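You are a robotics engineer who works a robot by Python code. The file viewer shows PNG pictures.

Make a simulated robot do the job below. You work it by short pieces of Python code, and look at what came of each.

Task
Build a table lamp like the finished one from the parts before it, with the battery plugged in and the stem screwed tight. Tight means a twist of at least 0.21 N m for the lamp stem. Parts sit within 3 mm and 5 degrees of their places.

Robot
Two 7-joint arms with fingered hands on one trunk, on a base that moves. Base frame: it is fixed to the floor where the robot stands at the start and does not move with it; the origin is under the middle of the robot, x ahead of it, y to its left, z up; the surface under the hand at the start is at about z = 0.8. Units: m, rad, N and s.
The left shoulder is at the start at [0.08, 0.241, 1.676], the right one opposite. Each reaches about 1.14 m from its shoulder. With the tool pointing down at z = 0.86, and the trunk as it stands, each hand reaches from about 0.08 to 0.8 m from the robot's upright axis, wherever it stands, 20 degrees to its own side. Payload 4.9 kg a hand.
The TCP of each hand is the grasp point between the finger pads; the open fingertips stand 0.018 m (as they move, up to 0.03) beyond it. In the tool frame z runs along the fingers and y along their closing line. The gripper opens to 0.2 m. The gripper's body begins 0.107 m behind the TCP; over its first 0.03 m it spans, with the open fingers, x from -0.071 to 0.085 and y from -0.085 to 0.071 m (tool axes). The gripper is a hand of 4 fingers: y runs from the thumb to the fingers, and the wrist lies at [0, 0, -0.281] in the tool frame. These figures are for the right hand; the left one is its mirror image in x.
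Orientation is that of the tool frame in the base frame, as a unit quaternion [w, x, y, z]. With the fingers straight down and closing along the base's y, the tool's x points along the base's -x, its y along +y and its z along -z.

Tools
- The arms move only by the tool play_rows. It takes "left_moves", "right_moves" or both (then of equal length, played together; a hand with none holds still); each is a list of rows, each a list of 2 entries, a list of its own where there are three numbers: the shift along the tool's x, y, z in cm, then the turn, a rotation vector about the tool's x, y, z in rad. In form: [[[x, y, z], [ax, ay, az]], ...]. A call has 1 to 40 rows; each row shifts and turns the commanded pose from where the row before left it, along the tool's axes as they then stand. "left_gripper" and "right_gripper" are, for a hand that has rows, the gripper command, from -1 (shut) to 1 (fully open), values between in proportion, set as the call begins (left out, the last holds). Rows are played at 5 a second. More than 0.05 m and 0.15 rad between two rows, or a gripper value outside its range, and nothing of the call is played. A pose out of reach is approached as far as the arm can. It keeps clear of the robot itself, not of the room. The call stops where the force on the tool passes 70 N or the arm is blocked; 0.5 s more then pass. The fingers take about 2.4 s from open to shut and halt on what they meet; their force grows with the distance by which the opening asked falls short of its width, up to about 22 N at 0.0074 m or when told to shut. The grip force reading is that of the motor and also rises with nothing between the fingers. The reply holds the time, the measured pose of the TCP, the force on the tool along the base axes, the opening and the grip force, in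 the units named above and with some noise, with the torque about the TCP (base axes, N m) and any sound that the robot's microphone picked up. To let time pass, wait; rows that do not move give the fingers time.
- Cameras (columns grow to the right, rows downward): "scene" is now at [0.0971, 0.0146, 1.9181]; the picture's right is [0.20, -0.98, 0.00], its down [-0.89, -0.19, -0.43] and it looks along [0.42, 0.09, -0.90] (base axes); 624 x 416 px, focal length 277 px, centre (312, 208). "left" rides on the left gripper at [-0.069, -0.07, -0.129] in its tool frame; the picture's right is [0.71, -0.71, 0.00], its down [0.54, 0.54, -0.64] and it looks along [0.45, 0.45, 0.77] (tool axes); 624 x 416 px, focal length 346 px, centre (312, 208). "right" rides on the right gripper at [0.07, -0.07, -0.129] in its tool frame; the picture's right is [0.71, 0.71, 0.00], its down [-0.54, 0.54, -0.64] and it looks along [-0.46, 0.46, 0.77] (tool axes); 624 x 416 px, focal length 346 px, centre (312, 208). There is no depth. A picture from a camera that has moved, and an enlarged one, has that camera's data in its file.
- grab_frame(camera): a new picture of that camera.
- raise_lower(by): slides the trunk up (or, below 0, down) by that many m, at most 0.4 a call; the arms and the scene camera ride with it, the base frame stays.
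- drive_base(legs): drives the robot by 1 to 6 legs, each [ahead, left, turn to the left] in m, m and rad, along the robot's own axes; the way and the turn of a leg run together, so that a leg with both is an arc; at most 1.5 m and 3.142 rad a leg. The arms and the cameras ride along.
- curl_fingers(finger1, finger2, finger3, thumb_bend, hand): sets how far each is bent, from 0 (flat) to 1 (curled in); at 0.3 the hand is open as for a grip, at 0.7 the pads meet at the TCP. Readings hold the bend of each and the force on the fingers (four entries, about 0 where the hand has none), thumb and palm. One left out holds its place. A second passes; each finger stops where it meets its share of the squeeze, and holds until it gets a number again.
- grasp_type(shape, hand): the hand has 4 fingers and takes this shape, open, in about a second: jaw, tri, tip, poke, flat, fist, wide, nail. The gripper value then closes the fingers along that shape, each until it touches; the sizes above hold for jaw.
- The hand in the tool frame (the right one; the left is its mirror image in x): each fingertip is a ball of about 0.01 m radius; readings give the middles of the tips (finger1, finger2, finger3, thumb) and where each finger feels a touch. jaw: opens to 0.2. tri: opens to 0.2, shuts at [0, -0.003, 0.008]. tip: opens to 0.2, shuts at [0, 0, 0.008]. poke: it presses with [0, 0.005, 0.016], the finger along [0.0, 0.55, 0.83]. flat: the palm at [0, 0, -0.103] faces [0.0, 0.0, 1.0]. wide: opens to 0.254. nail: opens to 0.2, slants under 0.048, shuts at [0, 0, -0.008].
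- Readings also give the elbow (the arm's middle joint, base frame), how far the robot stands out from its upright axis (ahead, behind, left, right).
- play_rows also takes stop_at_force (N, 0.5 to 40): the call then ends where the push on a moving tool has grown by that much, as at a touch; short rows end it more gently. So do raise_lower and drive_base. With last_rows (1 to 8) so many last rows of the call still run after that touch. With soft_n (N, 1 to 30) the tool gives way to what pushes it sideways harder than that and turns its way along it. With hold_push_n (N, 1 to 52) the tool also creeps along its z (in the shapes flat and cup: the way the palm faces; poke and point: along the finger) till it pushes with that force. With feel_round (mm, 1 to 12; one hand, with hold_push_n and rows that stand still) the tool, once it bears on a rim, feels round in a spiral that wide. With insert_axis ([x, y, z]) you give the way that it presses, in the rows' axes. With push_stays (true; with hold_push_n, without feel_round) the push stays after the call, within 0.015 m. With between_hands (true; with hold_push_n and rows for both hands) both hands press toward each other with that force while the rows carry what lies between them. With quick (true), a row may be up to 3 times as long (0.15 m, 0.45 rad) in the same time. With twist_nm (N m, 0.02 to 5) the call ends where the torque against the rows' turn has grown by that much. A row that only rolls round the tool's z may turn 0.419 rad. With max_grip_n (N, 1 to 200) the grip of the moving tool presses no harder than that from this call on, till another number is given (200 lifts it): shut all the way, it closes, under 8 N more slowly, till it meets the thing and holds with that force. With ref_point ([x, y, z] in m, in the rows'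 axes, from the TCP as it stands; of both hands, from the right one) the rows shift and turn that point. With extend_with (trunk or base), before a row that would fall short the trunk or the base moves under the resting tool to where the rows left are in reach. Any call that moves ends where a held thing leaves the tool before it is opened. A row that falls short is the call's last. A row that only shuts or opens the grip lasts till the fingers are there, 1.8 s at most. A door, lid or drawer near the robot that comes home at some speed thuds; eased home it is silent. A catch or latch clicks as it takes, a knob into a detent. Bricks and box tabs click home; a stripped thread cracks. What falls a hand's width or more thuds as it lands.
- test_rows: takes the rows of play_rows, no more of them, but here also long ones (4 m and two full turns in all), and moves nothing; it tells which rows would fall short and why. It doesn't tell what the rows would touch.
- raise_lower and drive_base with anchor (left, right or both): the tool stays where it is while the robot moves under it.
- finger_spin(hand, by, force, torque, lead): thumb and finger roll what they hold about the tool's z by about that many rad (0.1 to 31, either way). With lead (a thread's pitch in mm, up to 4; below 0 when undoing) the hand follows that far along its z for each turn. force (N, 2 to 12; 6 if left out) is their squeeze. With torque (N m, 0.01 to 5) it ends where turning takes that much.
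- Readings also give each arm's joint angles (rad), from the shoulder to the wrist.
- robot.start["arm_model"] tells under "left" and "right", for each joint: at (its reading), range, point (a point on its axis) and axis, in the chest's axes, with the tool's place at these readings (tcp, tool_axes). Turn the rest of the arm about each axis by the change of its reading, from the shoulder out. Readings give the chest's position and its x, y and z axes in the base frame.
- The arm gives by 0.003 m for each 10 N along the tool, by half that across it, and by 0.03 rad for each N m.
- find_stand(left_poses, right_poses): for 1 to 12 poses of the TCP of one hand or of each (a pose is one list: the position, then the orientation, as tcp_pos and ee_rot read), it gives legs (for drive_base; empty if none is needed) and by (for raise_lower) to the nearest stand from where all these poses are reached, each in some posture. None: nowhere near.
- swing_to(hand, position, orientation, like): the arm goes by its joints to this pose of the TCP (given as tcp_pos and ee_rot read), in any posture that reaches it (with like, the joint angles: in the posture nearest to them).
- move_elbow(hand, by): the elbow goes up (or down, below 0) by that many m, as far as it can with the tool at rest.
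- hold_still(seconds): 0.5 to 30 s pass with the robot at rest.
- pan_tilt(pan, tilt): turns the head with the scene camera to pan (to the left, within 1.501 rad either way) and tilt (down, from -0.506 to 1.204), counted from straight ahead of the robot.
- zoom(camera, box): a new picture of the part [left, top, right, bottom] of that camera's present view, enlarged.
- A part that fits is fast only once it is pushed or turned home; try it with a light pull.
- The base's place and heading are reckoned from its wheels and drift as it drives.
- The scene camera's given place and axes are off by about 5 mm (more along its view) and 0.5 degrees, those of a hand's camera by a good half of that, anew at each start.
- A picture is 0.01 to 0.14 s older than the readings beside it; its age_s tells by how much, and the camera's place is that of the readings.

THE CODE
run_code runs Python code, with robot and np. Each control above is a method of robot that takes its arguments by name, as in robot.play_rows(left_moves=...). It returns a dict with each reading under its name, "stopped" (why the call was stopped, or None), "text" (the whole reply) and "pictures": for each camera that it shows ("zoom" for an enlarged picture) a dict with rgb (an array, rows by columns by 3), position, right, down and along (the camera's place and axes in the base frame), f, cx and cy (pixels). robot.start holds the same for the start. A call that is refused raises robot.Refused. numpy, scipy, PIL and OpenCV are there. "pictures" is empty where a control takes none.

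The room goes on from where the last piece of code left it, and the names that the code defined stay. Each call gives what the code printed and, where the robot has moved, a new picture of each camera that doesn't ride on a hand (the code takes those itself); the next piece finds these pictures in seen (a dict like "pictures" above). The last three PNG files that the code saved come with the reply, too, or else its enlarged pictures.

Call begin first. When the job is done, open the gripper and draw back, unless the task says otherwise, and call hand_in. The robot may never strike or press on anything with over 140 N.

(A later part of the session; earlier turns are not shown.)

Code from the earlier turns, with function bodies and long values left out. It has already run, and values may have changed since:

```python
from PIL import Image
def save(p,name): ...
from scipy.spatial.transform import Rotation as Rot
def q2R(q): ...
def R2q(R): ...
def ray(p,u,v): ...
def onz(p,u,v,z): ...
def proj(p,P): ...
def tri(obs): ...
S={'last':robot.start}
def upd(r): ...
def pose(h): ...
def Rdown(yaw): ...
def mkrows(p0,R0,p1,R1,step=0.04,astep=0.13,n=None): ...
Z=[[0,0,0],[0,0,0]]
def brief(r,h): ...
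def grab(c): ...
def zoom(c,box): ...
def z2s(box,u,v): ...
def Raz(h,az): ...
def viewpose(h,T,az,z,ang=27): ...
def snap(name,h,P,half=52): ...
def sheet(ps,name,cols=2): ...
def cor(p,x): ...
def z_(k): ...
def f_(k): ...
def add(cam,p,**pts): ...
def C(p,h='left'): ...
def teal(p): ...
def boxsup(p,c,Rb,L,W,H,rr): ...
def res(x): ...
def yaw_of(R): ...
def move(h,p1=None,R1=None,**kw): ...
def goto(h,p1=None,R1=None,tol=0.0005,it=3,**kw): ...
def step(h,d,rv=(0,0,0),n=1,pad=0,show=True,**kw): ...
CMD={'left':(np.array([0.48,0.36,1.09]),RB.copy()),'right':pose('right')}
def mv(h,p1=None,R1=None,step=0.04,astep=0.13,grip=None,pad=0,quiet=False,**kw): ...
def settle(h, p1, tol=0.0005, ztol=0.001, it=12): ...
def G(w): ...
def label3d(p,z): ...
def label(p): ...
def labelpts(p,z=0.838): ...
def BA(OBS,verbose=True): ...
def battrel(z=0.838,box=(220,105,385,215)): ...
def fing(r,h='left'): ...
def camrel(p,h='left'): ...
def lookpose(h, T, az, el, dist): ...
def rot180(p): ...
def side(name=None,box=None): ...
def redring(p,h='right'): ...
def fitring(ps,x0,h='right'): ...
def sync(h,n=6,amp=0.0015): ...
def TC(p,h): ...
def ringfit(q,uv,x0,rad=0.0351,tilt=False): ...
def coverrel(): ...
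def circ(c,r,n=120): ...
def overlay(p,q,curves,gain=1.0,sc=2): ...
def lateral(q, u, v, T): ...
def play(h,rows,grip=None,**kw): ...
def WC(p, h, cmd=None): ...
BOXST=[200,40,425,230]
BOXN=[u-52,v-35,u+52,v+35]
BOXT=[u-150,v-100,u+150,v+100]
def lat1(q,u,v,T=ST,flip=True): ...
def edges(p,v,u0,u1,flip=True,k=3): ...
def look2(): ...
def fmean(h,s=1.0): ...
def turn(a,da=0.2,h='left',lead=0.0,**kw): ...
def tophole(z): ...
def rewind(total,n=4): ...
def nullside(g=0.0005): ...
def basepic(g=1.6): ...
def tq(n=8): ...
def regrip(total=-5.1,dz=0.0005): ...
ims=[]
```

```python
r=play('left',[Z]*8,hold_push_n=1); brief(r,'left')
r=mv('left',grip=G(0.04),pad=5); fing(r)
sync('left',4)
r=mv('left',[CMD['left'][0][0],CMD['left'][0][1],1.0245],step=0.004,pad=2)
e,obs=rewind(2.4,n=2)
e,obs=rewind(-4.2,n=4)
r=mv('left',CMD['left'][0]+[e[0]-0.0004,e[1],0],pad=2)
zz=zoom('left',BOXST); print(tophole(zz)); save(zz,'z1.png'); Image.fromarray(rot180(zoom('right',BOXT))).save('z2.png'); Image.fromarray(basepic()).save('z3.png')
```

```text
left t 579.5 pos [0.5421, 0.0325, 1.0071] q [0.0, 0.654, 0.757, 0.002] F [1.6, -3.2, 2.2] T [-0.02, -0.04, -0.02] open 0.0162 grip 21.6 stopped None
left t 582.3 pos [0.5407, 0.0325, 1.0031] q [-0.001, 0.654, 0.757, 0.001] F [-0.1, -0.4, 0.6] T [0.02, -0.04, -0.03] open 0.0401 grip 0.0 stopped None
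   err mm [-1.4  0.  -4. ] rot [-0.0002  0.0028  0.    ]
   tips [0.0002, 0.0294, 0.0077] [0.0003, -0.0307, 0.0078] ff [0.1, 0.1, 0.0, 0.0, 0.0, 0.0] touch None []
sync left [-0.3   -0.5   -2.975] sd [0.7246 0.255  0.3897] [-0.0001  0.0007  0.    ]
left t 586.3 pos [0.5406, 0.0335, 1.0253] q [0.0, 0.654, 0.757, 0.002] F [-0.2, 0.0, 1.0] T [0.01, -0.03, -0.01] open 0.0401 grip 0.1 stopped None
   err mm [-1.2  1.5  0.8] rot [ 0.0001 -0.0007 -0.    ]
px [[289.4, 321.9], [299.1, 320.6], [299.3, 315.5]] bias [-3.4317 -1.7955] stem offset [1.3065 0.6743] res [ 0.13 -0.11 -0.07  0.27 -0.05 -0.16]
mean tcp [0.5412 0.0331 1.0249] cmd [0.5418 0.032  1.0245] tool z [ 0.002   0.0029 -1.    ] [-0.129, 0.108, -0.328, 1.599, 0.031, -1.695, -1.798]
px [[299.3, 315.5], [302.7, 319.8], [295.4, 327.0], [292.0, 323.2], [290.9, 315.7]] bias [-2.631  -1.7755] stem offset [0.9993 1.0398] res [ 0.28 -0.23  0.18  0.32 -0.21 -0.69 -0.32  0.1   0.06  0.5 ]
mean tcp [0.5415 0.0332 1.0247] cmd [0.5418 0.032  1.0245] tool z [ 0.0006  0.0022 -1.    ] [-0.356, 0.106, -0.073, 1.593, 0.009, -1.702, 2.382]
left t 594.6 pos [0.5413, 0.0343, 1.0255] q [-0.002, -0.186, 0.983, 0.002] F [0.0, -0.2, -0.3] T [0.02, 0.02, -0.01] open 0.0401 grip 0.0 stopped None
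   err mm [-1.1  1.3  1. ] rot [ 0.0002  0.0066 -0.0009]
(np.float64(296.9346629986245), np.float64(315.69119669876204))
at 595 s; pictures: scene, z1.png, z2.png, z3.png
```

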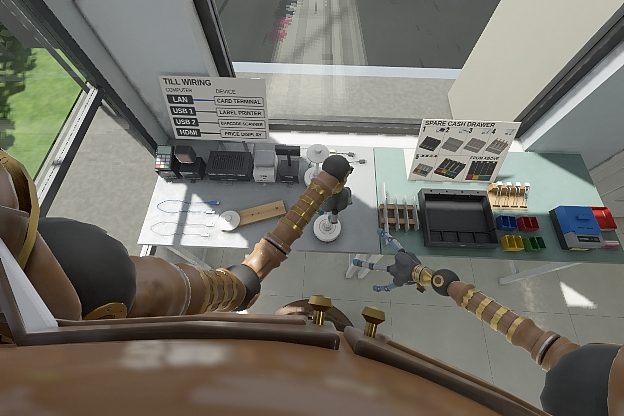

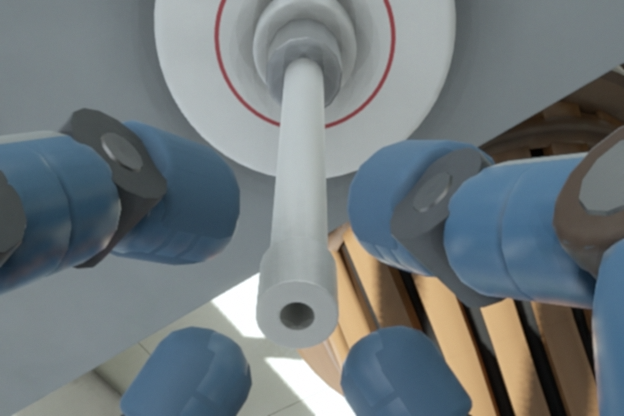

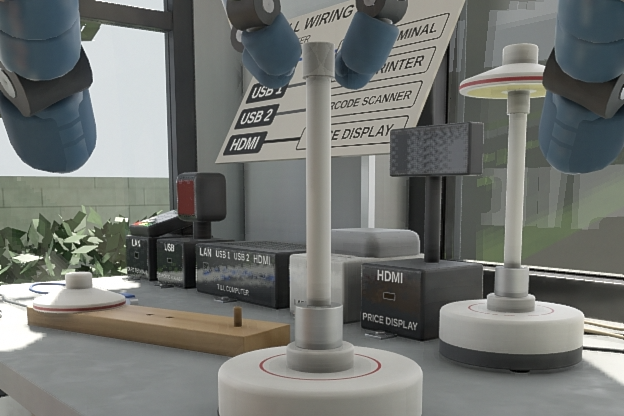

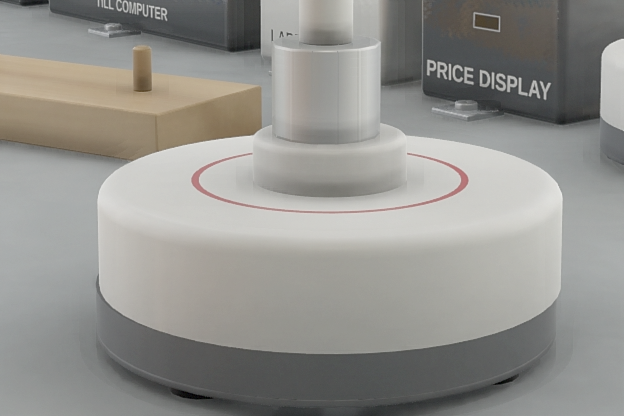

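```python
r=mv('left',grip=G(0.008),pad=8,max_grip_n=22); fing(r); fmean('left')
r=play('left',[Z]*10,hold_push_n=12); brief(r,'left'); fing(r); t0=tq(6)
ims=[basepic()]; LOG=[]
for i in range(6):
    r=turn(0.15 if i<2 else 0.1,da=0.025,hold_push_n=12,twist_nm=0.2); st=r['stopped']; t=tq(5)
    ims.append(basepic()); hv=tophole(zoom('left',BOXST)); print('   hole',hv); LOG.append((r['left_joint angles'][6],t))
    if t>0.29 or hv[1]>352: break
ims.append(zoom('left',BOXST)); sheet([ims[0]]+ims[-3:],'a.png'); print(LOG)
```

```text
left t 597.8 pos [0.5412, 0.034, 1.0232] q [-0.002, -0.186, 0.983, 0.001] F [0.9, -1.9, -0.4] T [0.01, -0.03, -0.02] open 0.0138 grip 18.0 stopped None
   err mm [-1.2  1.  -1.3] rot [-0.0018  0.0062 -0.0009]
   tips [-0.0001, 0.0144, 0.0076] [0.0006, -0.0156, 0.0081] ff [16.0, 15.7, 15.0, 0.0, 17.7, 0.0] touch [[-0.0092, 0.0001, 0.0071], [0.0011, 0.009, 0.0064], [0.0083, 0.0003, 0.0065], [-0.0012, -0.0089, 0.0084]] []
   meanF [ 0.79 -0.76  0.07] T [-0.04, -0.04, -0.06]
left t 601.0 pos [0.5428, 0.034, 1.0224] q [0.002, -0.186, 0.983, 0.0] F [-1.0, 0.3, 11.3] T [0.0, 0.01, -0.05] open 0.0148 grip 19.7 stopped None
   tips [0.0001, 0.0154, 0.0064] [-0.0009, -0.0164, 0.0073] ff [18.2, 20.1, 17.9, 0.0, 22.2, 0.0] touch [[-0.0093, -0.0005, 0.0072], [0.0009, 0.0099, 0.007], [0.0094, -0.0003, 0.0075], [-0.0015, -0.0095, 0.007]] []
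   torque mean [-0.01   -0.0033 -0.0317] Tz [-0.05 -0.03 -0.03  0.   -0.06 -0.02] F [-1.1183 -0.0533 11.12  ]
left t 605.8 pos [0.5439, 0.0337, 1.0224] q [0.003, -0.115, 0.993, 0.001] F [-0.6, -0.2, 13.0] T [0.0, 0.01, 0.12] open 0.0149 grip 20.6 stopped None
   j7 2.372 -> 2.231
   tips [0.0011, 0.0148, 0.0071] [0.0007, -0.0147, 0.0071] ff [18.5, 19.5, 20.1, 0.0, 22.3, 0.0] touch [[-0.0074, -0.001, 0.0072], [0.0007, 0.0077, 0.0067], [0.0093, 0.0004, 0.0064], [-0.0001, -0.0086, 0.0068]] []
   torque mean [-0.02   0.024  0.186] Tz [0.13 0.21 0.21 0.19 0.19] F [-0.28  -0.416 12.444]
   hole (np.float64(296.150406504065), np.float64(326.36449864498644))
left t 610.0 pos [0.5412, 0.0335, 1.0202] q [0.0, -0.043, 0.999, 0.001] F [-4.3, 0.1, 9.5] T [0.17, 0.01, 0.13] open 0.0147 grip 21.7 stopped None
   j7 2.234 -> 2.087
   tips [-0.0018, 0.0176, 0.0078] [-0.0002, -0.0114, 0.0059] ff [0.0, 27.8, 15.7, 0.1, 0.1, 0.1] touch [None, [-0.002, 0.011, 0.0077], [0.0057, 0.0029, 0.0041], None] []
   torque mean [0.142 0.034 0.13 ] Tz [0.14 0.14 0.13 0.1  0.14] F [-4.768 -0.332  9.64 ]
   hole (np.float64(273.52371541501975), np.float64(332.1363636363636))
left t 613.7 pos [0.5413, 0.0341, 1.0194] q [0.001, 0.008, 1.0, 0.002] F [-4.6, 1.0, 9.8] T [0.11, 0.06, 0.13] open 0.0151 grip 20.8 stopped None
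   j7 2.086 -> 1.988
   tips [-0.0009, 0.0195, 0.0084] [0.0003, -0.0119, 0.0048] ff [26.3, 27.6, 12.9, 0.1, 0.1, 0.1] touch [[-0.0045, -0.0069, 0.0045], [-0.0009, 0.0121, 0.0076], [0.0068, 0.0029, 0.0058], None] []
   torque mean [0.182 0.046 0.122] Tz [0.14 0.12 0.14 0.11 0.1 ] F [-3.992  0.656  9.6  ]
   hole (np.float64(275.968), np.float64(338.03333333333336))
left t 617.5 pos [0.5413, 0.0344, 1.0193] q [0.001, 0.058, 0.998, 0.002] F [-4.2, 1.6, 11.5] T [0.17, 0.08, 0.17] open 0.0147 grip 20.1 stopped None
   j7 1.986 -> 1.885
   tips [0.0, 0.0172, 0.0084] [-0.0003, -0.0123, 0.0053] ff [0.0, 28.5, 11.8, 0.0, 0.0, 0.1] touch [None, [-0.0005, 0.0114, 0.0078], [0.0072, 0.0022, 0.0076], None] []
   torque mean [0.158 0.052 0.182] Tz [0.17 0.16 0.19 0.2  0.19] F [-4.192  1.664 12.23 ]
   hole (np.float64(275.74701195219126), np.float64(337.43094289508633))
left t 621.3 pos [0.5407, 0.0359, 1.0199] q [0.001, 0.106, 0.994, 0.003] F [-4.3, 2.3, 11.9] T [0.14, 0.03, 0.19] open 0.0148 grip 20.2 stopped None
   j7 1.887 -> 1.791
   tips [0.0, 0.0172, 0.0084] [-0.0003, -0.0123, 0.0053] ff [0.0, 29.9, 9.6, 0.0, 0.0, 0.1] touch [None, [-0.0008, 0.0119, 0.0081], [0.0062, 0.0007, 0.0068], None] []
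   torque mean [0.142 0.03  0.178] Tz [0.16 0.19 0.18 0.17 0.19] F [-3.804  2.006 11.54 ]
   hole (np.float64(274.7974767596281), np.float64(337.49203187251))
left t 625.2 pos [0.541, 0.035, 1.0185] q [0.001, 0.157, 0.988, 0.002] F [-1.2, 2.2, 9.4] T [0.07, -0.13, 0.19] open 0.0146 grip 19.6 stopped None
   j7 1.791 -> 1.688
   tips [-0.0028, 0.018, 0.0086] [-0.0004, -0.0111, 0.0045] ff [14.3, 29.3, 5.5, 0.1, 13.0, 0.0] touch [[-0.0074, -0.005, 0.0022], [-0.0035, 0.0114, 0.0073], [0.0027, 0.0025, 0.0045], [-0.0017, -0.0038, 0.0056]] []
   torque mean [ 0.094 -0.05   0.128] Tz [0.12 0.13 0.16 0.11 0.12] F [-2.894  1.978  8.242]
   hole (np.float64(256.2848101265823), np.float64(331.34303797468357))
[(2.231, np.float64(0.186)), (2.087, np.float64(0.13)), (1.988, np.float64(0.122)), (1.885, np.float64(0.182)), (1.791, np.float64(0.17800000000000002)), (1.688, np.float64(0.128))]
at 628 s; pictures: scene, a.png
```

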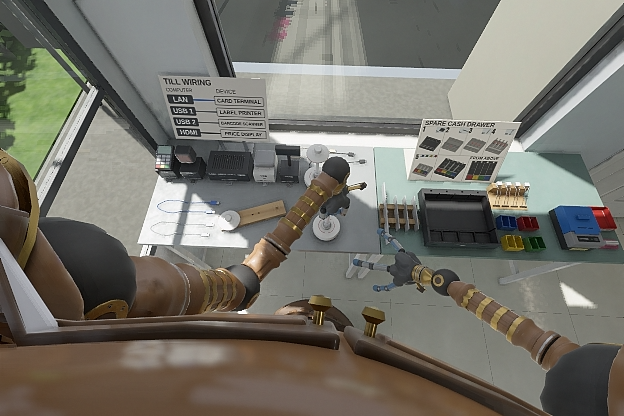

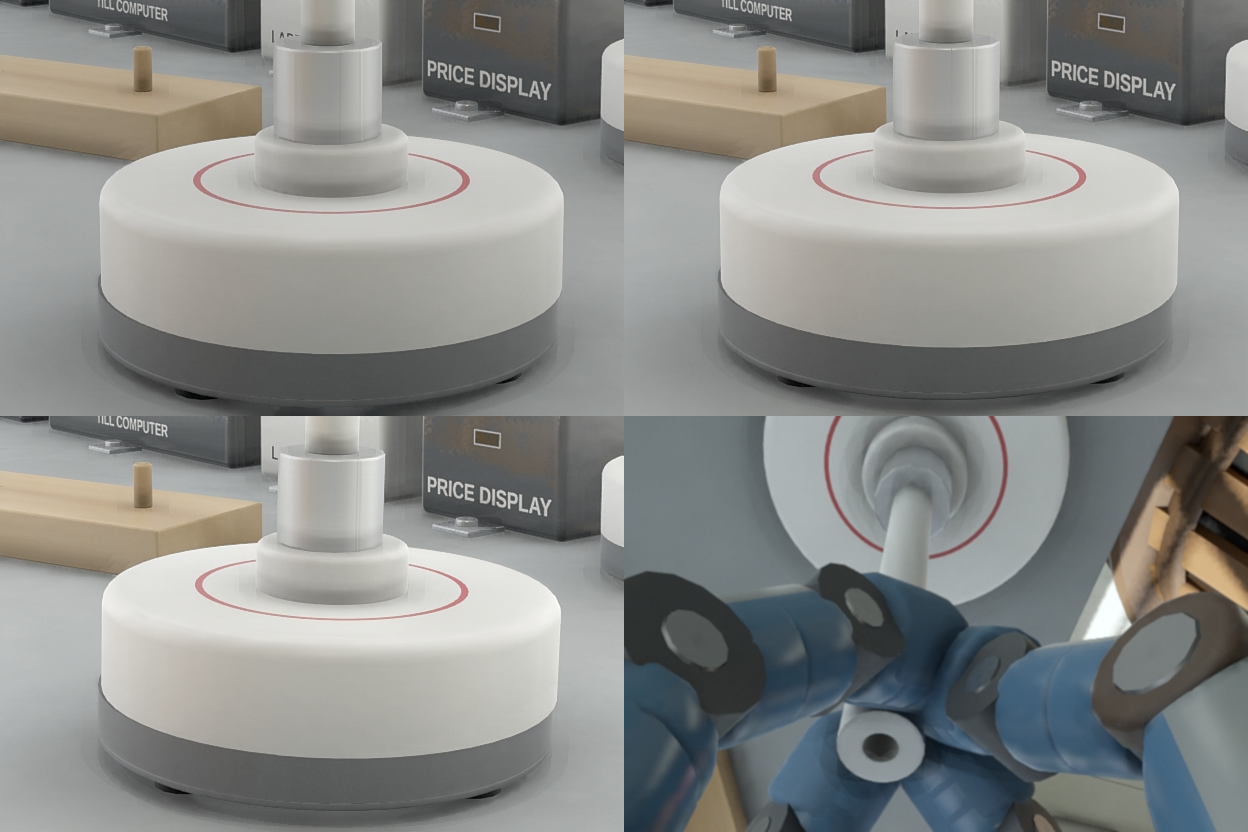

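```python
r=play('left',[Z]*8,hold_push_n=4); brief(r,'left')
r=mv('left',grip=G(0.016),pad=4,max_grip_n=8); fing(r)
r=mv('left',grip=G(0.024),pad=4); fing(r)
r=mv('left',grip=G(0.045),pad=5); fing(r); print(r['left_fingertips'])
r=mv('left',[0.542,0.033,1.026],pad=3)
sheet([basepic(),zoom('left',BOXST),rot180(zoom('right',BOXT)),rot180(zoom('right',BOXN))],'a.png')
```

```text
left t 630.0 pos [0.5408, 0.0334, 1.0191] q [0.0, 0.161, 0.987, 0.003] F [-1.8, 0.7, 4.5] T [0.08, -0.01, 0.08] open 0.0145 grip 19.7 stopped None
left t 632.4 pos [0.5403, 0.0347, 1.0192] q [-0.002, 0.158, 0.987, 0.006] F [-1.4, 0.3, 0.1] T [0.04, -0.01, 0.0] open 0.0165 grip 0.0 stopped None
   err mm [-0.5  1.3  0.1] rot [0.0066 0.003  0.0059]
   tips [-0.0024, 0.0188, 0.009] [0.0005, -0.0124, 0.0055] ff [0.1, 2.9, 0.8, 0.1, 0.0, 0.0] touch [None, [-0.0043, 0.0123, 0.0095], [0.0024, 0.0023, 0.0053], None] []
left t 634.7 pos [0.5403, 0.0347, 1.0182] q [0.0, 0.158, 0.987, 0.002] F [-0.7, -0.5, 1.7] T [0.0, 0.02, -0.01] open 0.0226 grip 0.1 stopped None
   err mm [-0.5  1.3 -0.9] rot [-0.002   0.0003  0.0059]
   tips [-0.0011, 0.0218, 0.0082] [0.0003, -0.014, 0.005] ff [0.0, 0.4, 1.4, 0.0, 0.0, 0.0] touch [None, [-0.0032, 0.0131, 0.0079], [0.0054, 0.0017, 0.0045], None] []
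left t 636.6 pos [0.5407, 0.0346, 1.018] q [0.0, 0.158, 0.987, 0.002] F [-0.9, -0.1, 0.4] T [0.01, 0.03, 0.0] open 0.0449 grip 0.1 stopped None
   err mm [-0.1  1.2 -1.1] rot [-0.002   0.0003  0.0059]
   tips [0.0002, 0.0323, 0.0085] [-0.0002, -0.0325, 0.0081] ff [0.0, 0.0, 0.0, 0.1, 0.0, 0.1] touch None []
[[-0.0322, -0.0003, 0.0073], [0.0002, 0.0323, 0.0085], [0.0332, 0.0007, 0.0076], [-0.0002, -0.0325, 0.0081]]
left t 637.5 pos [0.5422, 0.0344, 1.0229] q [0.0, 0.158, 0.987, 0.002] F [-1.1, -0.1, -0.4] T [-0.01, -0.02, 0.01] open 0.0449 grip 0.0 stopped None
   err mm [ 0.2  1.4 -3.1] rot [-0.002   0.0003  0.0059]
at 638 s; pictures: scene, a.png
```

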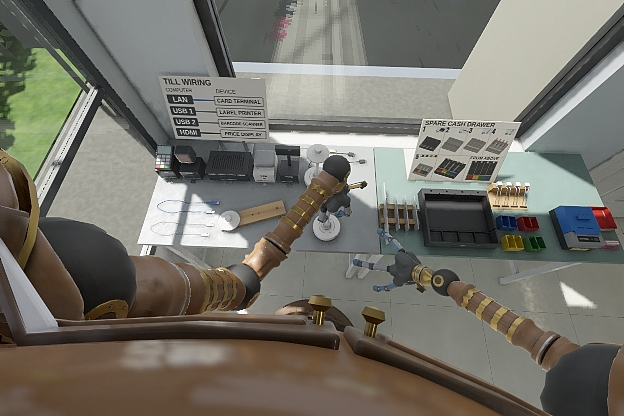

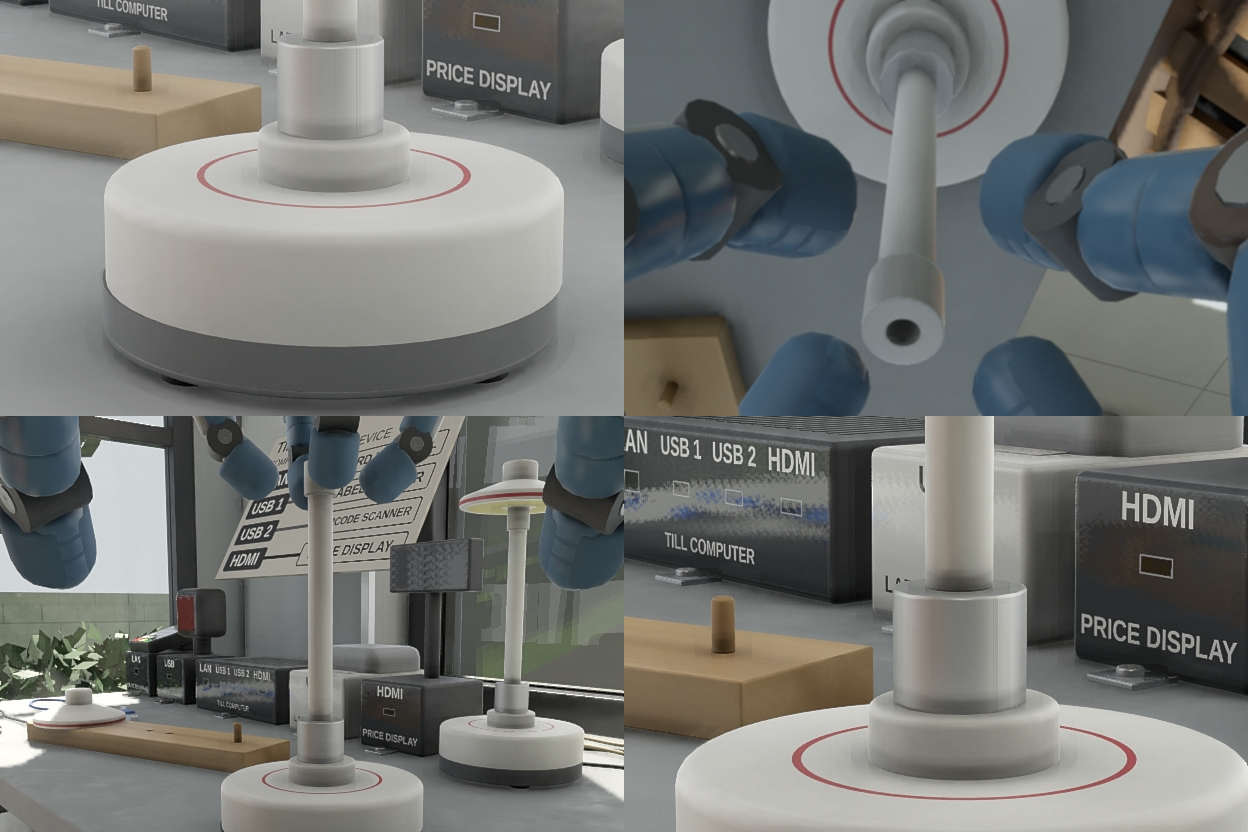

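```python
sync('left',4)
r=mv('left',[CMD['left'][0][0],CMD['left'][0][1],1.0245],Rdown(yaw_of(CMD['left'][1])),pad=2)
e,obs=rewind(4.0,n=4)
r=mv('left',CMD['left'][0]+[e[0],e[1],0],pad=2)
r=mv('left',None,Rdown(np.radians(-150)),pad=2); print(r['left_joint angles'])
LA=np.mean([o[0][0] for o in obs],0)[:2]+e; print('lamp axis',LA, tophole(zoom('left',BOXST)))
def presspose(az,tilt,f,z):
    a=np.radians(az); ax=np.array([np.sin(a),-np.cos(a),0]); R=Rot.from_rotvec(ax*np.radians(tilt)).as_matrix()@Raz('right',az)
    return np.array([LA[0]+f*np.cos(a),LA[1]+f*np.sin(a),z]),R
PP,RP=presspose(62,57,0.008,0.8935); print(PP,RP[:,2])
r=mv('right',[0.42,-0.24,1.05],None,step=0.03)
print(robot.find_stand(right_poses=[list(PP)+R2q(RP)])['text'])
P1,_=presspose(62,57,-0.16,0.98)
print(robot.test_rows(right_moves=mkrows(*CMD['right'],P1,RP)+mkrows(P1,RP,PP,RP))['text'])
```

```text
sync left [ 2.     0.725 -3.2  ] sd [0.2739 0.6869 0.255 ] [-0.002   0.0003  0.0059]
left t 640.3 pos [0.5435, 0.0353, 1.0255] q [0.001, 0.158, 0.987, -0.002] F [-0.4, -0.1, 0.2] T [-0.03, 0.01, 0.04] open 0.0449 grip 0.2 stopped None
   err mm [-0.5  1.6  1. ] rot [-0.0043 -0.0013 -0.    ]
px [[278.3, 326.4], [296.1, 335.9], [314.0, 326.8], [314.6, 310.5], [296.4, 303.1]] bias [-2.8044 -1.8286] stem offset [2.0807 3.844 ] res [ 0.3   0.23 -0.13 -0.22 -0.08  0.18  0.03  0.21 -0.12 -0.4 ]
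mean tcp [0.5434 0.0329 1.0251] cmd [0.544  0.0337 1.0245] tool z [ 0.0014 -0.0046 -1.    ] [-0.093, 0.117, -0.363, 1.59, 0.047, -1.7, -2.297]
left t 645.7 pos [0.5456, 0.0362, 1.0245] q [0.002, 0.831, -0.556, -0.002] F [-0.2, -0.1, 0.3] T [-0.02, 0.02, 0.0] open 0.0449 grip 0.1 stopped None
   err mm [-0.5 -1.4  0. ] rot [-0.0011  0.0055 -0.0035]
left t 649.0 pos [0.5445, 0.0371, 1.0259] q [0.001, 0.966, 0.259, 0.003] F [0.3, -0.4, 0.3] T [-0.01, 0.01, 0.01] open 0.0449 grip 0.2 stopped None
   err mm [-1.6 -0.5  1.4] rot [-0.0004 -0.0063  0.0003]
[-0.187, 0.11, -0.251, 1.595, 0.028, -1.695, -0.607]
lamp axis [0.5455 0.0367] (np.float64(297.28453038674036), np.float64(315.88950276243094))
[0.5492 0.0438 0.8935] [ 0.3937  0.7405 -0.5446]
right t 650.6 pos [0.4201, -0.2399, 1.0492] q [0.211, -0.138, 0.924, 0.288] F [-0.7, -0.8, -0.6] T [-0.01, 0.01, 0.0] open 0.1998 grip 0.1 stopped None
   err mm [ 0.1  0.1 -0.8] rot [-0.0011  0.0043  0.001 ]
legs: []
by: -0.1
every row is in reach
right fingertips at the last pose, as now bent (base frame): [[0.464, 0.049, 0.823], [0.504, 0.124, 0.953], [0.642, 0.051, 0.952], [0.601, -0.024, 0.822]]
at 651 s; pictures: scene, 796_zoom.png, 798_zoom.png, 801_zoom.png
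```

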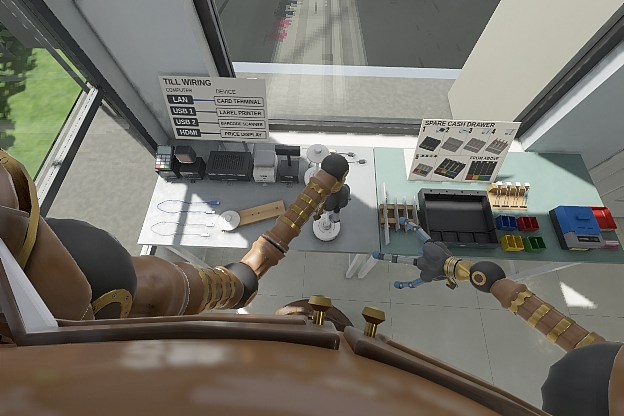

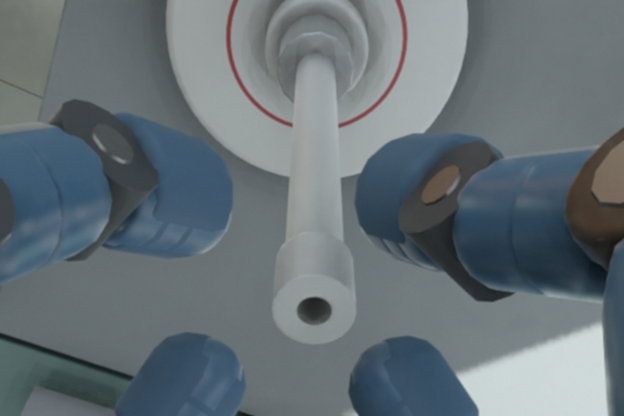

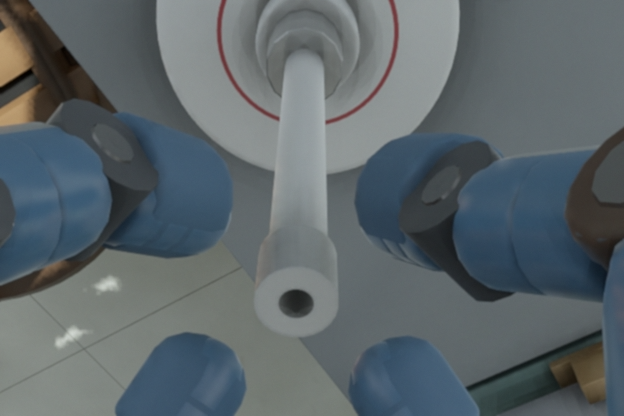

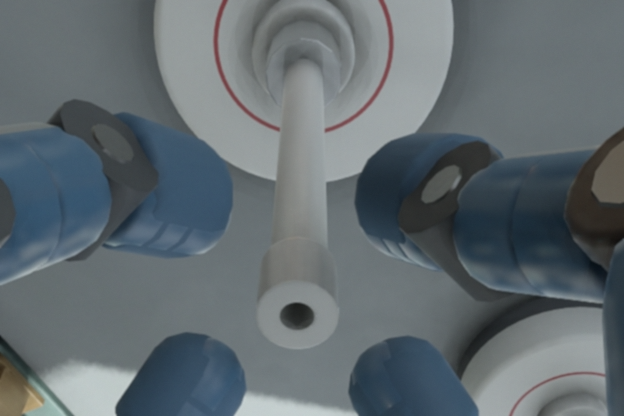

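```python
LC=(CMD['left'][0].copy(),CMD['left'][1].copy())
r=mv('left',LC[0]+[0,0,0.12],step=0.02)
r=mv('right',[0.36,-0.42,1.17],None,grip=G(0.095))
r=upd(robot.raise_lower(by=-0.05)); CMD['left']=(CMD['left'][0]-[0,0,0.05],CMD['left'][1]); brief(r,'left'); print(r['chest position'])
r=upd(robot.swing_to(hand='right',position=[0.38,-0.36,1.08],orientation=R2q(RP),like=[0.2,-0.3,0.2,1.9,0.9,-1.1,-2.1])); brief(r,'right'); print(r['right_joint angles'],r['right_elbow'])
CMD['right']=(np.array([0.38,-0.36,1.08]),RP.copy())
P1,_=presspose(62,57,-0.13,0.93)
print(robot.test_rows(right_moves=mkrows(*CMD['right'],P1,RP)+mkrows(P1,RP,PP,RP))['text'])
```

```text
left t 652.3 pos [0.5456, 0.0366, 1.1454] q [0.001, 0.966, 0.258, 0.003] F [-0.5, 0.1, 0.1] T [-0.03, -0.04, -0.03] open 0.0449 grip 0.0 stopped None
   err mm [-0.5 -1.   0.9] rot [-0.0004 -0.0063 -0.0016]
right t 654.0 pos [0.3596, -0.4185, 1.1704] q [0.212, -0.137, 0.924, 0.287] F [0.2, -0.4, -0.1] T [0.01, -0.03, -0.02] open 0.1051 grip 2.4 stopped None
   err mm [-0.4  1.5  0.4] rot [-0.0023  0.0027 -0.0018]
left t 655.3 pos [0.5453, 0.0368, 1.0961] q [0.001, 0.966, 0.258, 0.003] F [-0.8, 0.3, 0.1] T [-0.03, -0.03, -0.01] open 0.0449 grip 0.0 stopped None
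[0.0029, -0.0036, 1.6849]
Traceback (most recent call last):
  File "code81", line 6, in <module>
    r=upd(robot.swing_to(hand='right',position=[0.38,-0.36,1.08],orientation=R2q(RP),like=[0.2,-0.3,0.2,1.9,0.9,-1.1,-2.1])); brief(r,'right'); print(r['right_joint angles'],r['right_elbow'])
          ~~~~~~~~~~~~~~^^^^^^^^^^^^^^^^^^^^^^^^^^^^^^^^^^^^^^^^^^^^^^^^^^^^^^^^^^^^^^^^^^^^^^^^^^^^^^^^^^^^^^^^^^^^^^^^^^^
Refused: it found no way there; nothing moved
at 655 s; pictures: scene
```

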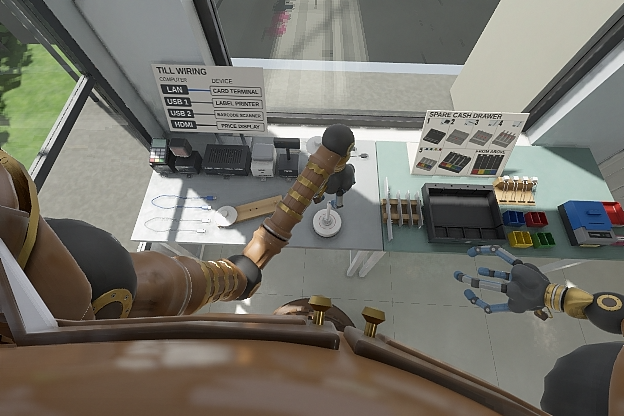

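```python
r=upd(robot.hold_still(seconds=0.5)); brief(r,'right'); print(r['right_joint angles'],r['right_elbow'])
CMD['right']=pose('right')
P0=np.array([0.42,-0.18,1.04]); P1,_=presspose(62,57,-0.13,0.93); print(P1)
print(robot.test_rows(right_moves=mkrows(*CMD['right'],P0,RP)+mkrows(P0,RP,P1,RP)+mkrows(P1,RP,PP,RP))['text'])
```

```text
right t 655.8 pos [0.361, -0.4181, 1.1203] q [0.213, -0.137, 0.924, 0.288] F [0.3, -0.6, 0.8] T [0.0, 0.0, 0.01] open 0.0962 grip 0.1 stopped None
[1.862, 1.478, -2.435, 2.026, 2.046, -0.494, -2.302] [-0.0197, -0.6733, 1.6105]
[ 0.4844 -0.0781  0.93  ]
every row is in reach
right fingertips at the last pose, as now bent (base frame): [[0.505, 0.049, 0.853], [0.526, 0.088, 0.921], [0.597, 0.05, 0.921], [0.577, 0.011, 0.853]]
at 656 s; pictures: scene
```

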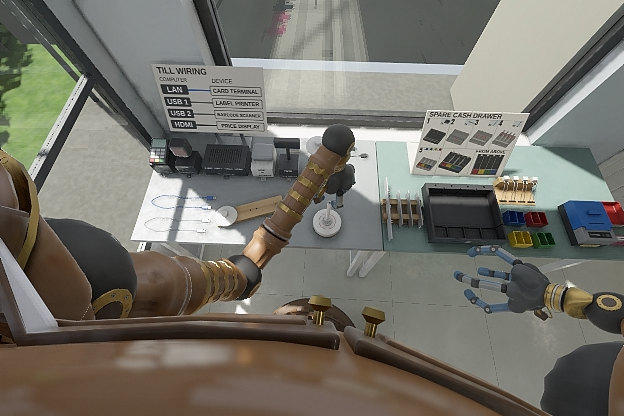

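```python
r=mv('right',P0,RP,step=0.03)
r=mv('right',P1,RP,step=0.02); print(r['right_joint angles'],r['right_elbow'])
sync('right',4)
ims=[rot180(grab('right'))]
P2,_=presspose(62,57,-0.05,0.908)
r=mv('right',P2,RP,step=0.01,stop_at_force=3)
ims+=[rot180(grab('right')),zoom('scene',[280,170,400,250]),grab('left')]
sheet(ims,'a.png')
```

```text
right t 658.1 pos [0.4185, -0.1798, 1.0393] q [0.282, -0.132, 0.87, 0.381] F [-0.1, -1.1, -0.1] T [-0.02, 0.0, -0.01] open 0.0962 grip 0.0 stopped None
   err mm [-1.5  0.2 -0.7] rot [-0.0068  0.0014  0.0034]
right t 660.4 pos [0.484, -0.0782, 0.9288] q [0.284, -0.128, 0.869, 0.384] F [-0.3, -0.9, -0.6] T [0.0, 0.03, 0.01] open 0.0962 grip 0.1 stopped None
   err mm [-0.4 -0.1 -1.2] rot [ 0.002   0.0012 -0.0031]
[1.513, 0.719, -2.457, 1.562, 1.871, -0.243, -2.299] [0.1236, -0.5095, 1.3284]
sync right [-1.9244 -0.1708 -1.875 ] sd [0.6534 0.364  0.4867] [-0.0008  0.0032 -0.0032]
right t 666.7 pos [0.5218, -0.0066, 0.9093] q [0.283, -0.132, 0.868, 0.386] F [0.0, -1.1, -0.5] T [-0.01, -0.02, -0.02] open 0.0962 grip 0.1 stopped None
   err mm [-0.2  0.8  1.3] rot [ 0.0037 -0.0002  0.006 ]
at 667 s; pictures: scene, a.png
```

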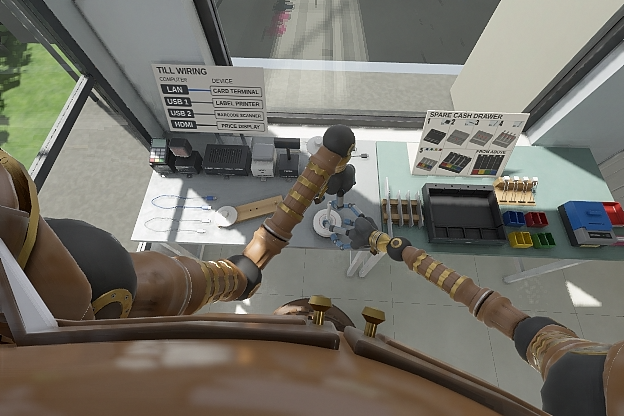

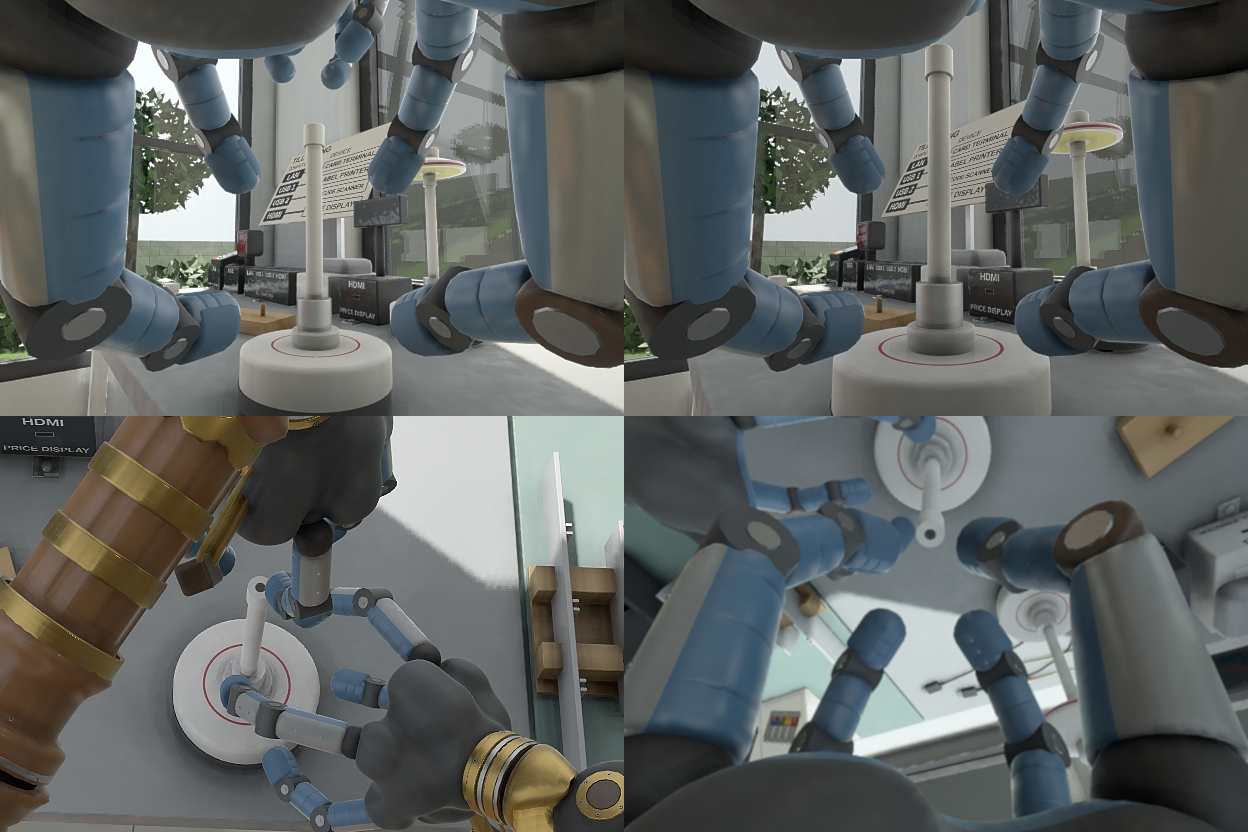

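```python
P3,_=presspose(62,57,0.012,0.906)
r=mv('right',P3,RP,step=0.006,stop_at_force=3); fing(r,'right')
if not r['stopped']:
    r=mv('right',P3-[0,0,0.02],RP,step=0.001,stop_at_force=4); fing(r,'right')
sheet([rot180(grab('right')),zoom('scene',[280,170,400,250])],'a.png')
```

```text
right t 669.7 pos [0.5504, 0.048, 0.907] q [0.283, -0.131, 0.868, 0.385] F [-1.0, -0.3, 0.9] T [-0.01, 0.01, 0.01] open 0.0962 grip 0.0 stopped None
   err mm [-0.7  0.7  1. ] rot [0.0025 0.0003 0.0037]
   tips [0.0, 0.0575, 0.0077] [-0.0006, -0.0578, 0.0089] ff [0.0, 0.1, 0.1, 0.0, 0.1, 0.0] touch None []
right t 673.9 pos [0.5513, 0.0471, 0.8915] q [0.284, -0.133, 0.868, 0.385] F [-0.4, 0.7, 2.2] T [-0.05, -0.02, -0.01] open 0.0941 grip 0.0 stopped stopped in row 19 (right hand): the force on the tool changed by as much as was asked; the commanded pose now lies on the row's line, as far along as the tool got
   err mm [ 0.2 -0.2  5.5] rot [ 0.0017 -0.003   0.0064]
   tips [0.0, 0.0575, 0.0077] [-0.0001, -0.0561, 0.0087] ff [0.1, 0.0, 0.1, 0.1, 1.6, 0.1] touch [None, None, None, [0.0049, -0.0606, 0.0186]] []
at 674 s; pictures: scene, a.png
```

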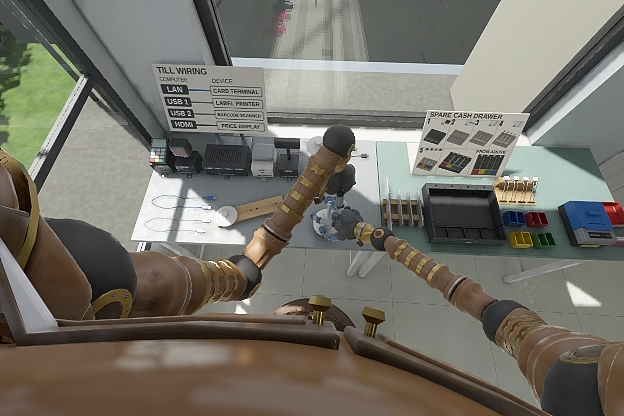

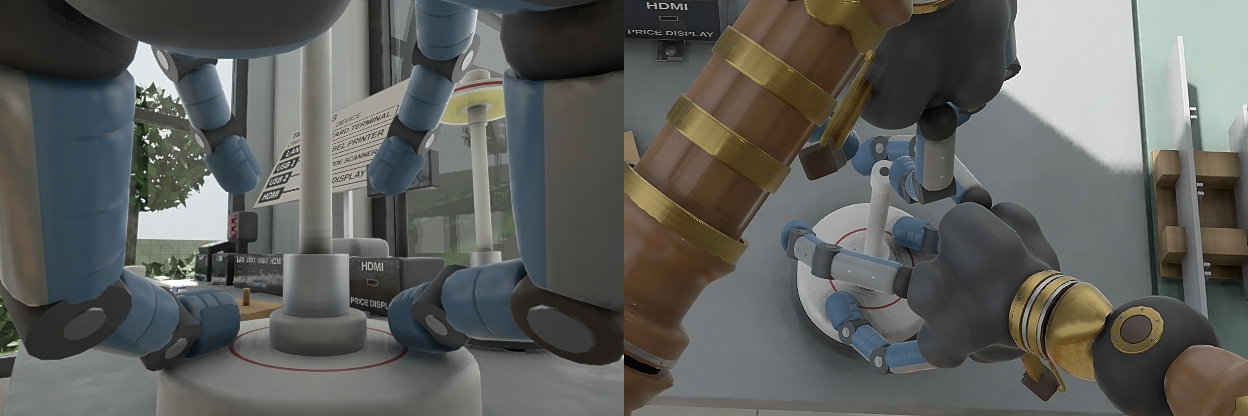

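```python
for i in range(8):
    r=mv('right',CMD['right'][0]-[0,0,0.002],step=0.001,pad=3,quiet=True); f=fmean('right',0.6); r=S['last']
    print(r['right_tcp_pos'],r['right_finger forces'],r['right_fingertips'][0],r['right_fingertips'][3],r.get('right_touch'))
    if f[2]>17: break
sheet([rot180(grab('right')),zoom('scene',[280,170,400,250])],'a.png')
```

```text
meanF [ 0.06 -0.09  7.4 ] T [-0.14, -0.1, -0.01]
[0.5512, 0.0476, 0.8914] [1.7, 0.1, 0.0, 0.0, 6.0, 0.1] [0.0562, 0.0003, 0.0078] [-0.0011, -0.0562, 0.0082] [[0.0648, -0.0059, 0.0135], None, None, [0.006, -0.0596, 0.0191]]
   meanF [-1.93 -1.12 14.6 ] T [-0.24, -0.02, -0.05]
[0.5515, 0.0472, 0.8912] [4.4, 0.0, 0.1, 0.0, 10.3, 0.0] [0.0568, 0.0001, 0.0081] [0.0004, -0.056, 0.0076] [[0.0645, -0.0044, 0.0134], None, None, [0.0061, -0.0598, 0.0186]]
   meanF [-1.35 -0.64 17.76] T [-0.29, 0.12, 0.03]
[0.5517, 0.0474, 0.8911] [7.7, 0.1, 0.0, 0.1, 10.3, 0.0] [0.0568, 0.0001, 0.0081] [0.0004, -0.056, 0.0076] [[0.0658, -0.0051, 0.0133], None, None, [0.0057, -0.0605, 0.0179]]
at 680 s; pictures: scene, a.png
```

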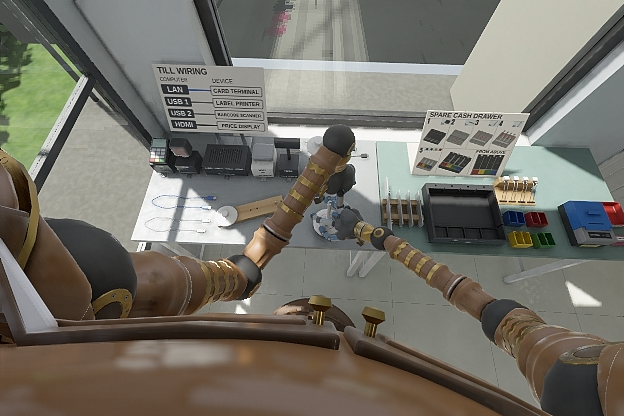

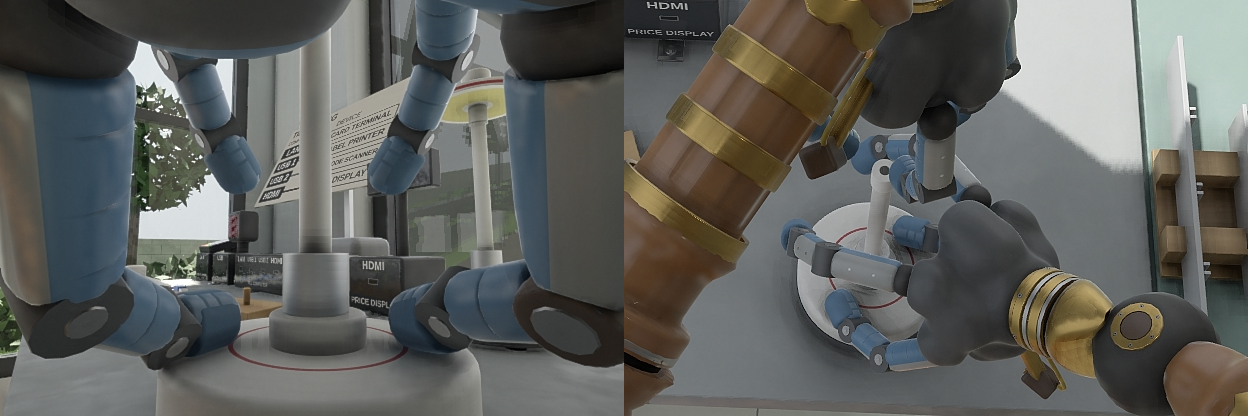

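```python
r=mv('right',CMD['right'][0]-[0,0,0.0015],step=0.001,pad=3,quiet=True); f=fmean('right',0.6); print(S['last']['right_finger forces'])
r=mv('left',LC[0]+[0,0,0.03],LC[1],step=0.008,stop_at_force=3); print(r['right_contact_force'])
r=mv('left',LC[0],LC[1],step=0.004,stop_at_force=3,pad=2); print(r['right_contact_force'],r['left_joint angles'])
zz=zoom('left',BOXST); print(tophole(zz))
sheet([zz,grab('left'),zoom('scene',[280,160,400,240]),rot180(grab('right'))],'a.png')
```

```text
meanF [-0.27 -0.66 23.68] T [-0.32, 0.09, 0.02]
[10.8, 0.1, 0.1, 0.1, 13.4, 0.1]
left t 684.4 pos [0.5469, 0.0357, 1.0548] q [0.001, 0.966, 0.258, 0.003] F [-0.4, 0.2, -0.4] T [0.01, 0.01, 0.01] open 0.0449 grip 0.1 stopped None
   err mm [ 0.8 -1.9  0.3] rot [-0.0004 -0.0063 -0.0016]
[-0.3, -1.4, 25.0]
left t 686.6 pos [0.5458, 0.0378, 1.0259] q [0.001, 0.966, 0.258, 0.003] F [-0.7, 0.5, -0.2] T [0.01, 0.0, 0.0] open 0.0449 grip 0.0 stopped None
   err mm [-0.3  0.2  1.4] rot [-0.0004 -0.0063 -0.0016]
[0.1, 0.2, 24.5] [-0.176, 0.124, -0.26, 1.702, 0.031, -1.813, -0.606]
(np.float64(293.86022253129346), np.float64(314.5486787204451))
at 687 s; pictures: scene, a.png
```

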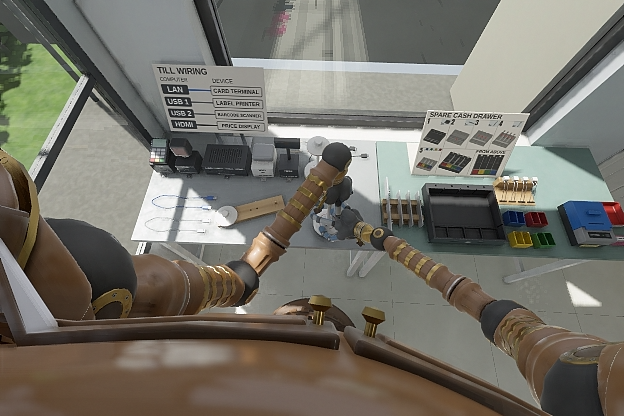

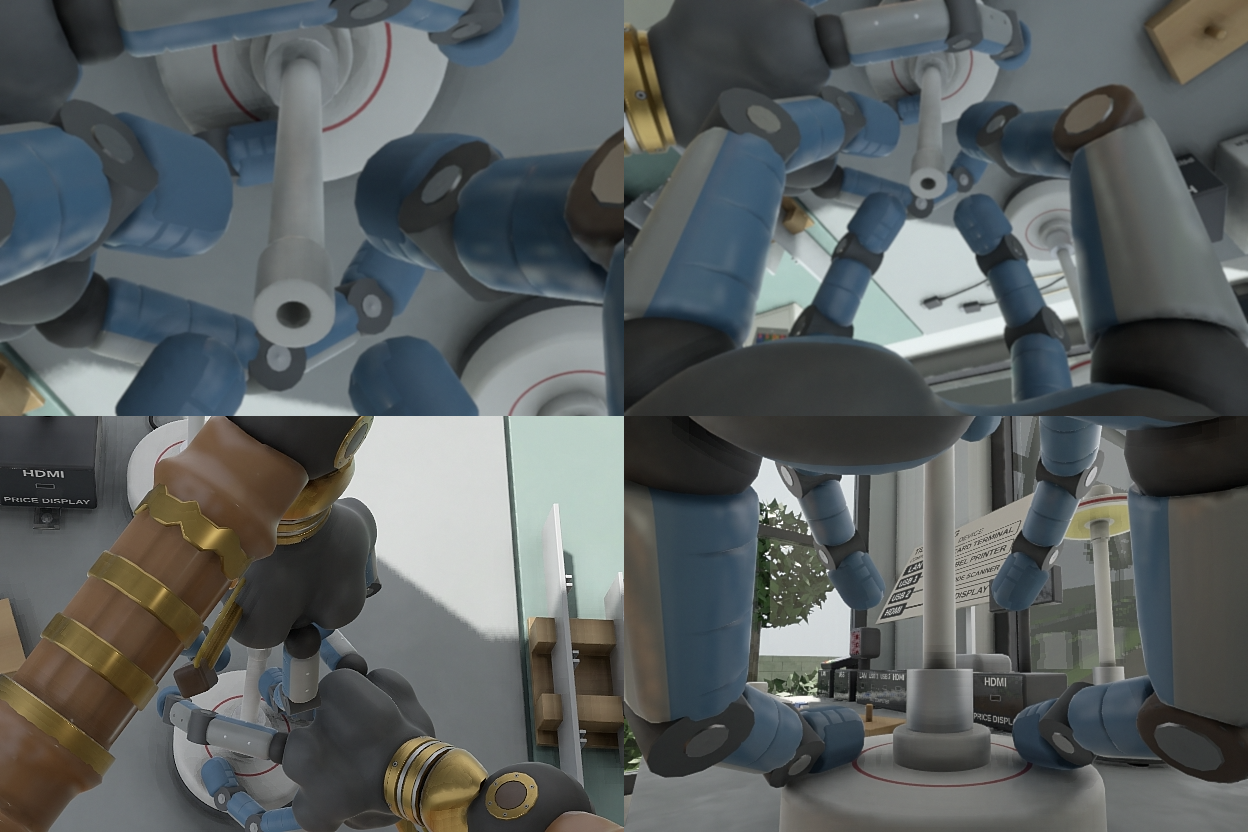

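```python
r=mv('left',CMD['left'][0]+[-0.0009,-0.0003,-0.0015],pad=3); print(tophole(zoom('left',BOXST)))
t0=tq(6)
r=mv('left',grip=G(0.009),pad=10,max_grip_n=200); fing(r); print(r['left_fingertips']); tq(4)
zz=zoom('left',BOXST); print(tophole(zz)); save(zz,'z1.png')
```

```text
left t 687.5 pos [0.5445, 0.0378, 1.0255] q [0.001, 0.966, 0.258, 0.003] F [-0.3, -0.1, 0.6] T [0.0, -0.03, 0.01] open 0.0449 grip 0.1 stopped None
   err mm [-0.7  0.5  2.5] rot [-0.0004 -0.0063 -0.0016]
(np.float64(295.20653685674546), np.float64(320.4068150208623))
   torque mean [ 0.02   -0.0083 -0.0083] Tz [ 0.01 -0.01  0.01 -0.04 -0.01 -0.01] F [-0.2867  0.0033  0.135 ]
left t 694.1 pos [0.5444, 0.037, 1.0235] q [0.001, 0.966, 0.258, 0.002] F [-1.6, -0.7, -0.4] T [-0.03, 0.05, 0.01] open 0.0147 grip 17.2 stopped None
   err mm [-0.8 -0.3  0.5] rot [-0.0009 -0.0044 -0.0016]
   tips [0.0001, 0.0158, 0.0083] [-0.0005, -0.0147, 0.0066] ff [14.4, 15.3, 12.9, 0.0, 14.7, 0.0] touch [[-0.008, 0.0017, 0.007], [-0.0008, 0.0095, 0.0076], [0.0095, -0.001, 0.0073], [0.001, -0.008, 0.0072]] []
[[-0.0147, -0.0005, 0.0065], [0.0001, 0.0158, 0.0083], [0.0169, 0.0001, 0.0068], [-0.0005, -0.0147, 0.0066]]
   torque mean [-0.0075 -0.0025 -0.01  ] Tz [ 0.01  0.01 -0.02 -0.04] F [-1.185  -0.7225  0.0375]
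(np.float64(296.1951724137931), np.float64(323.23655172413794))
at 696 s; pictures: scene, z1.png
```

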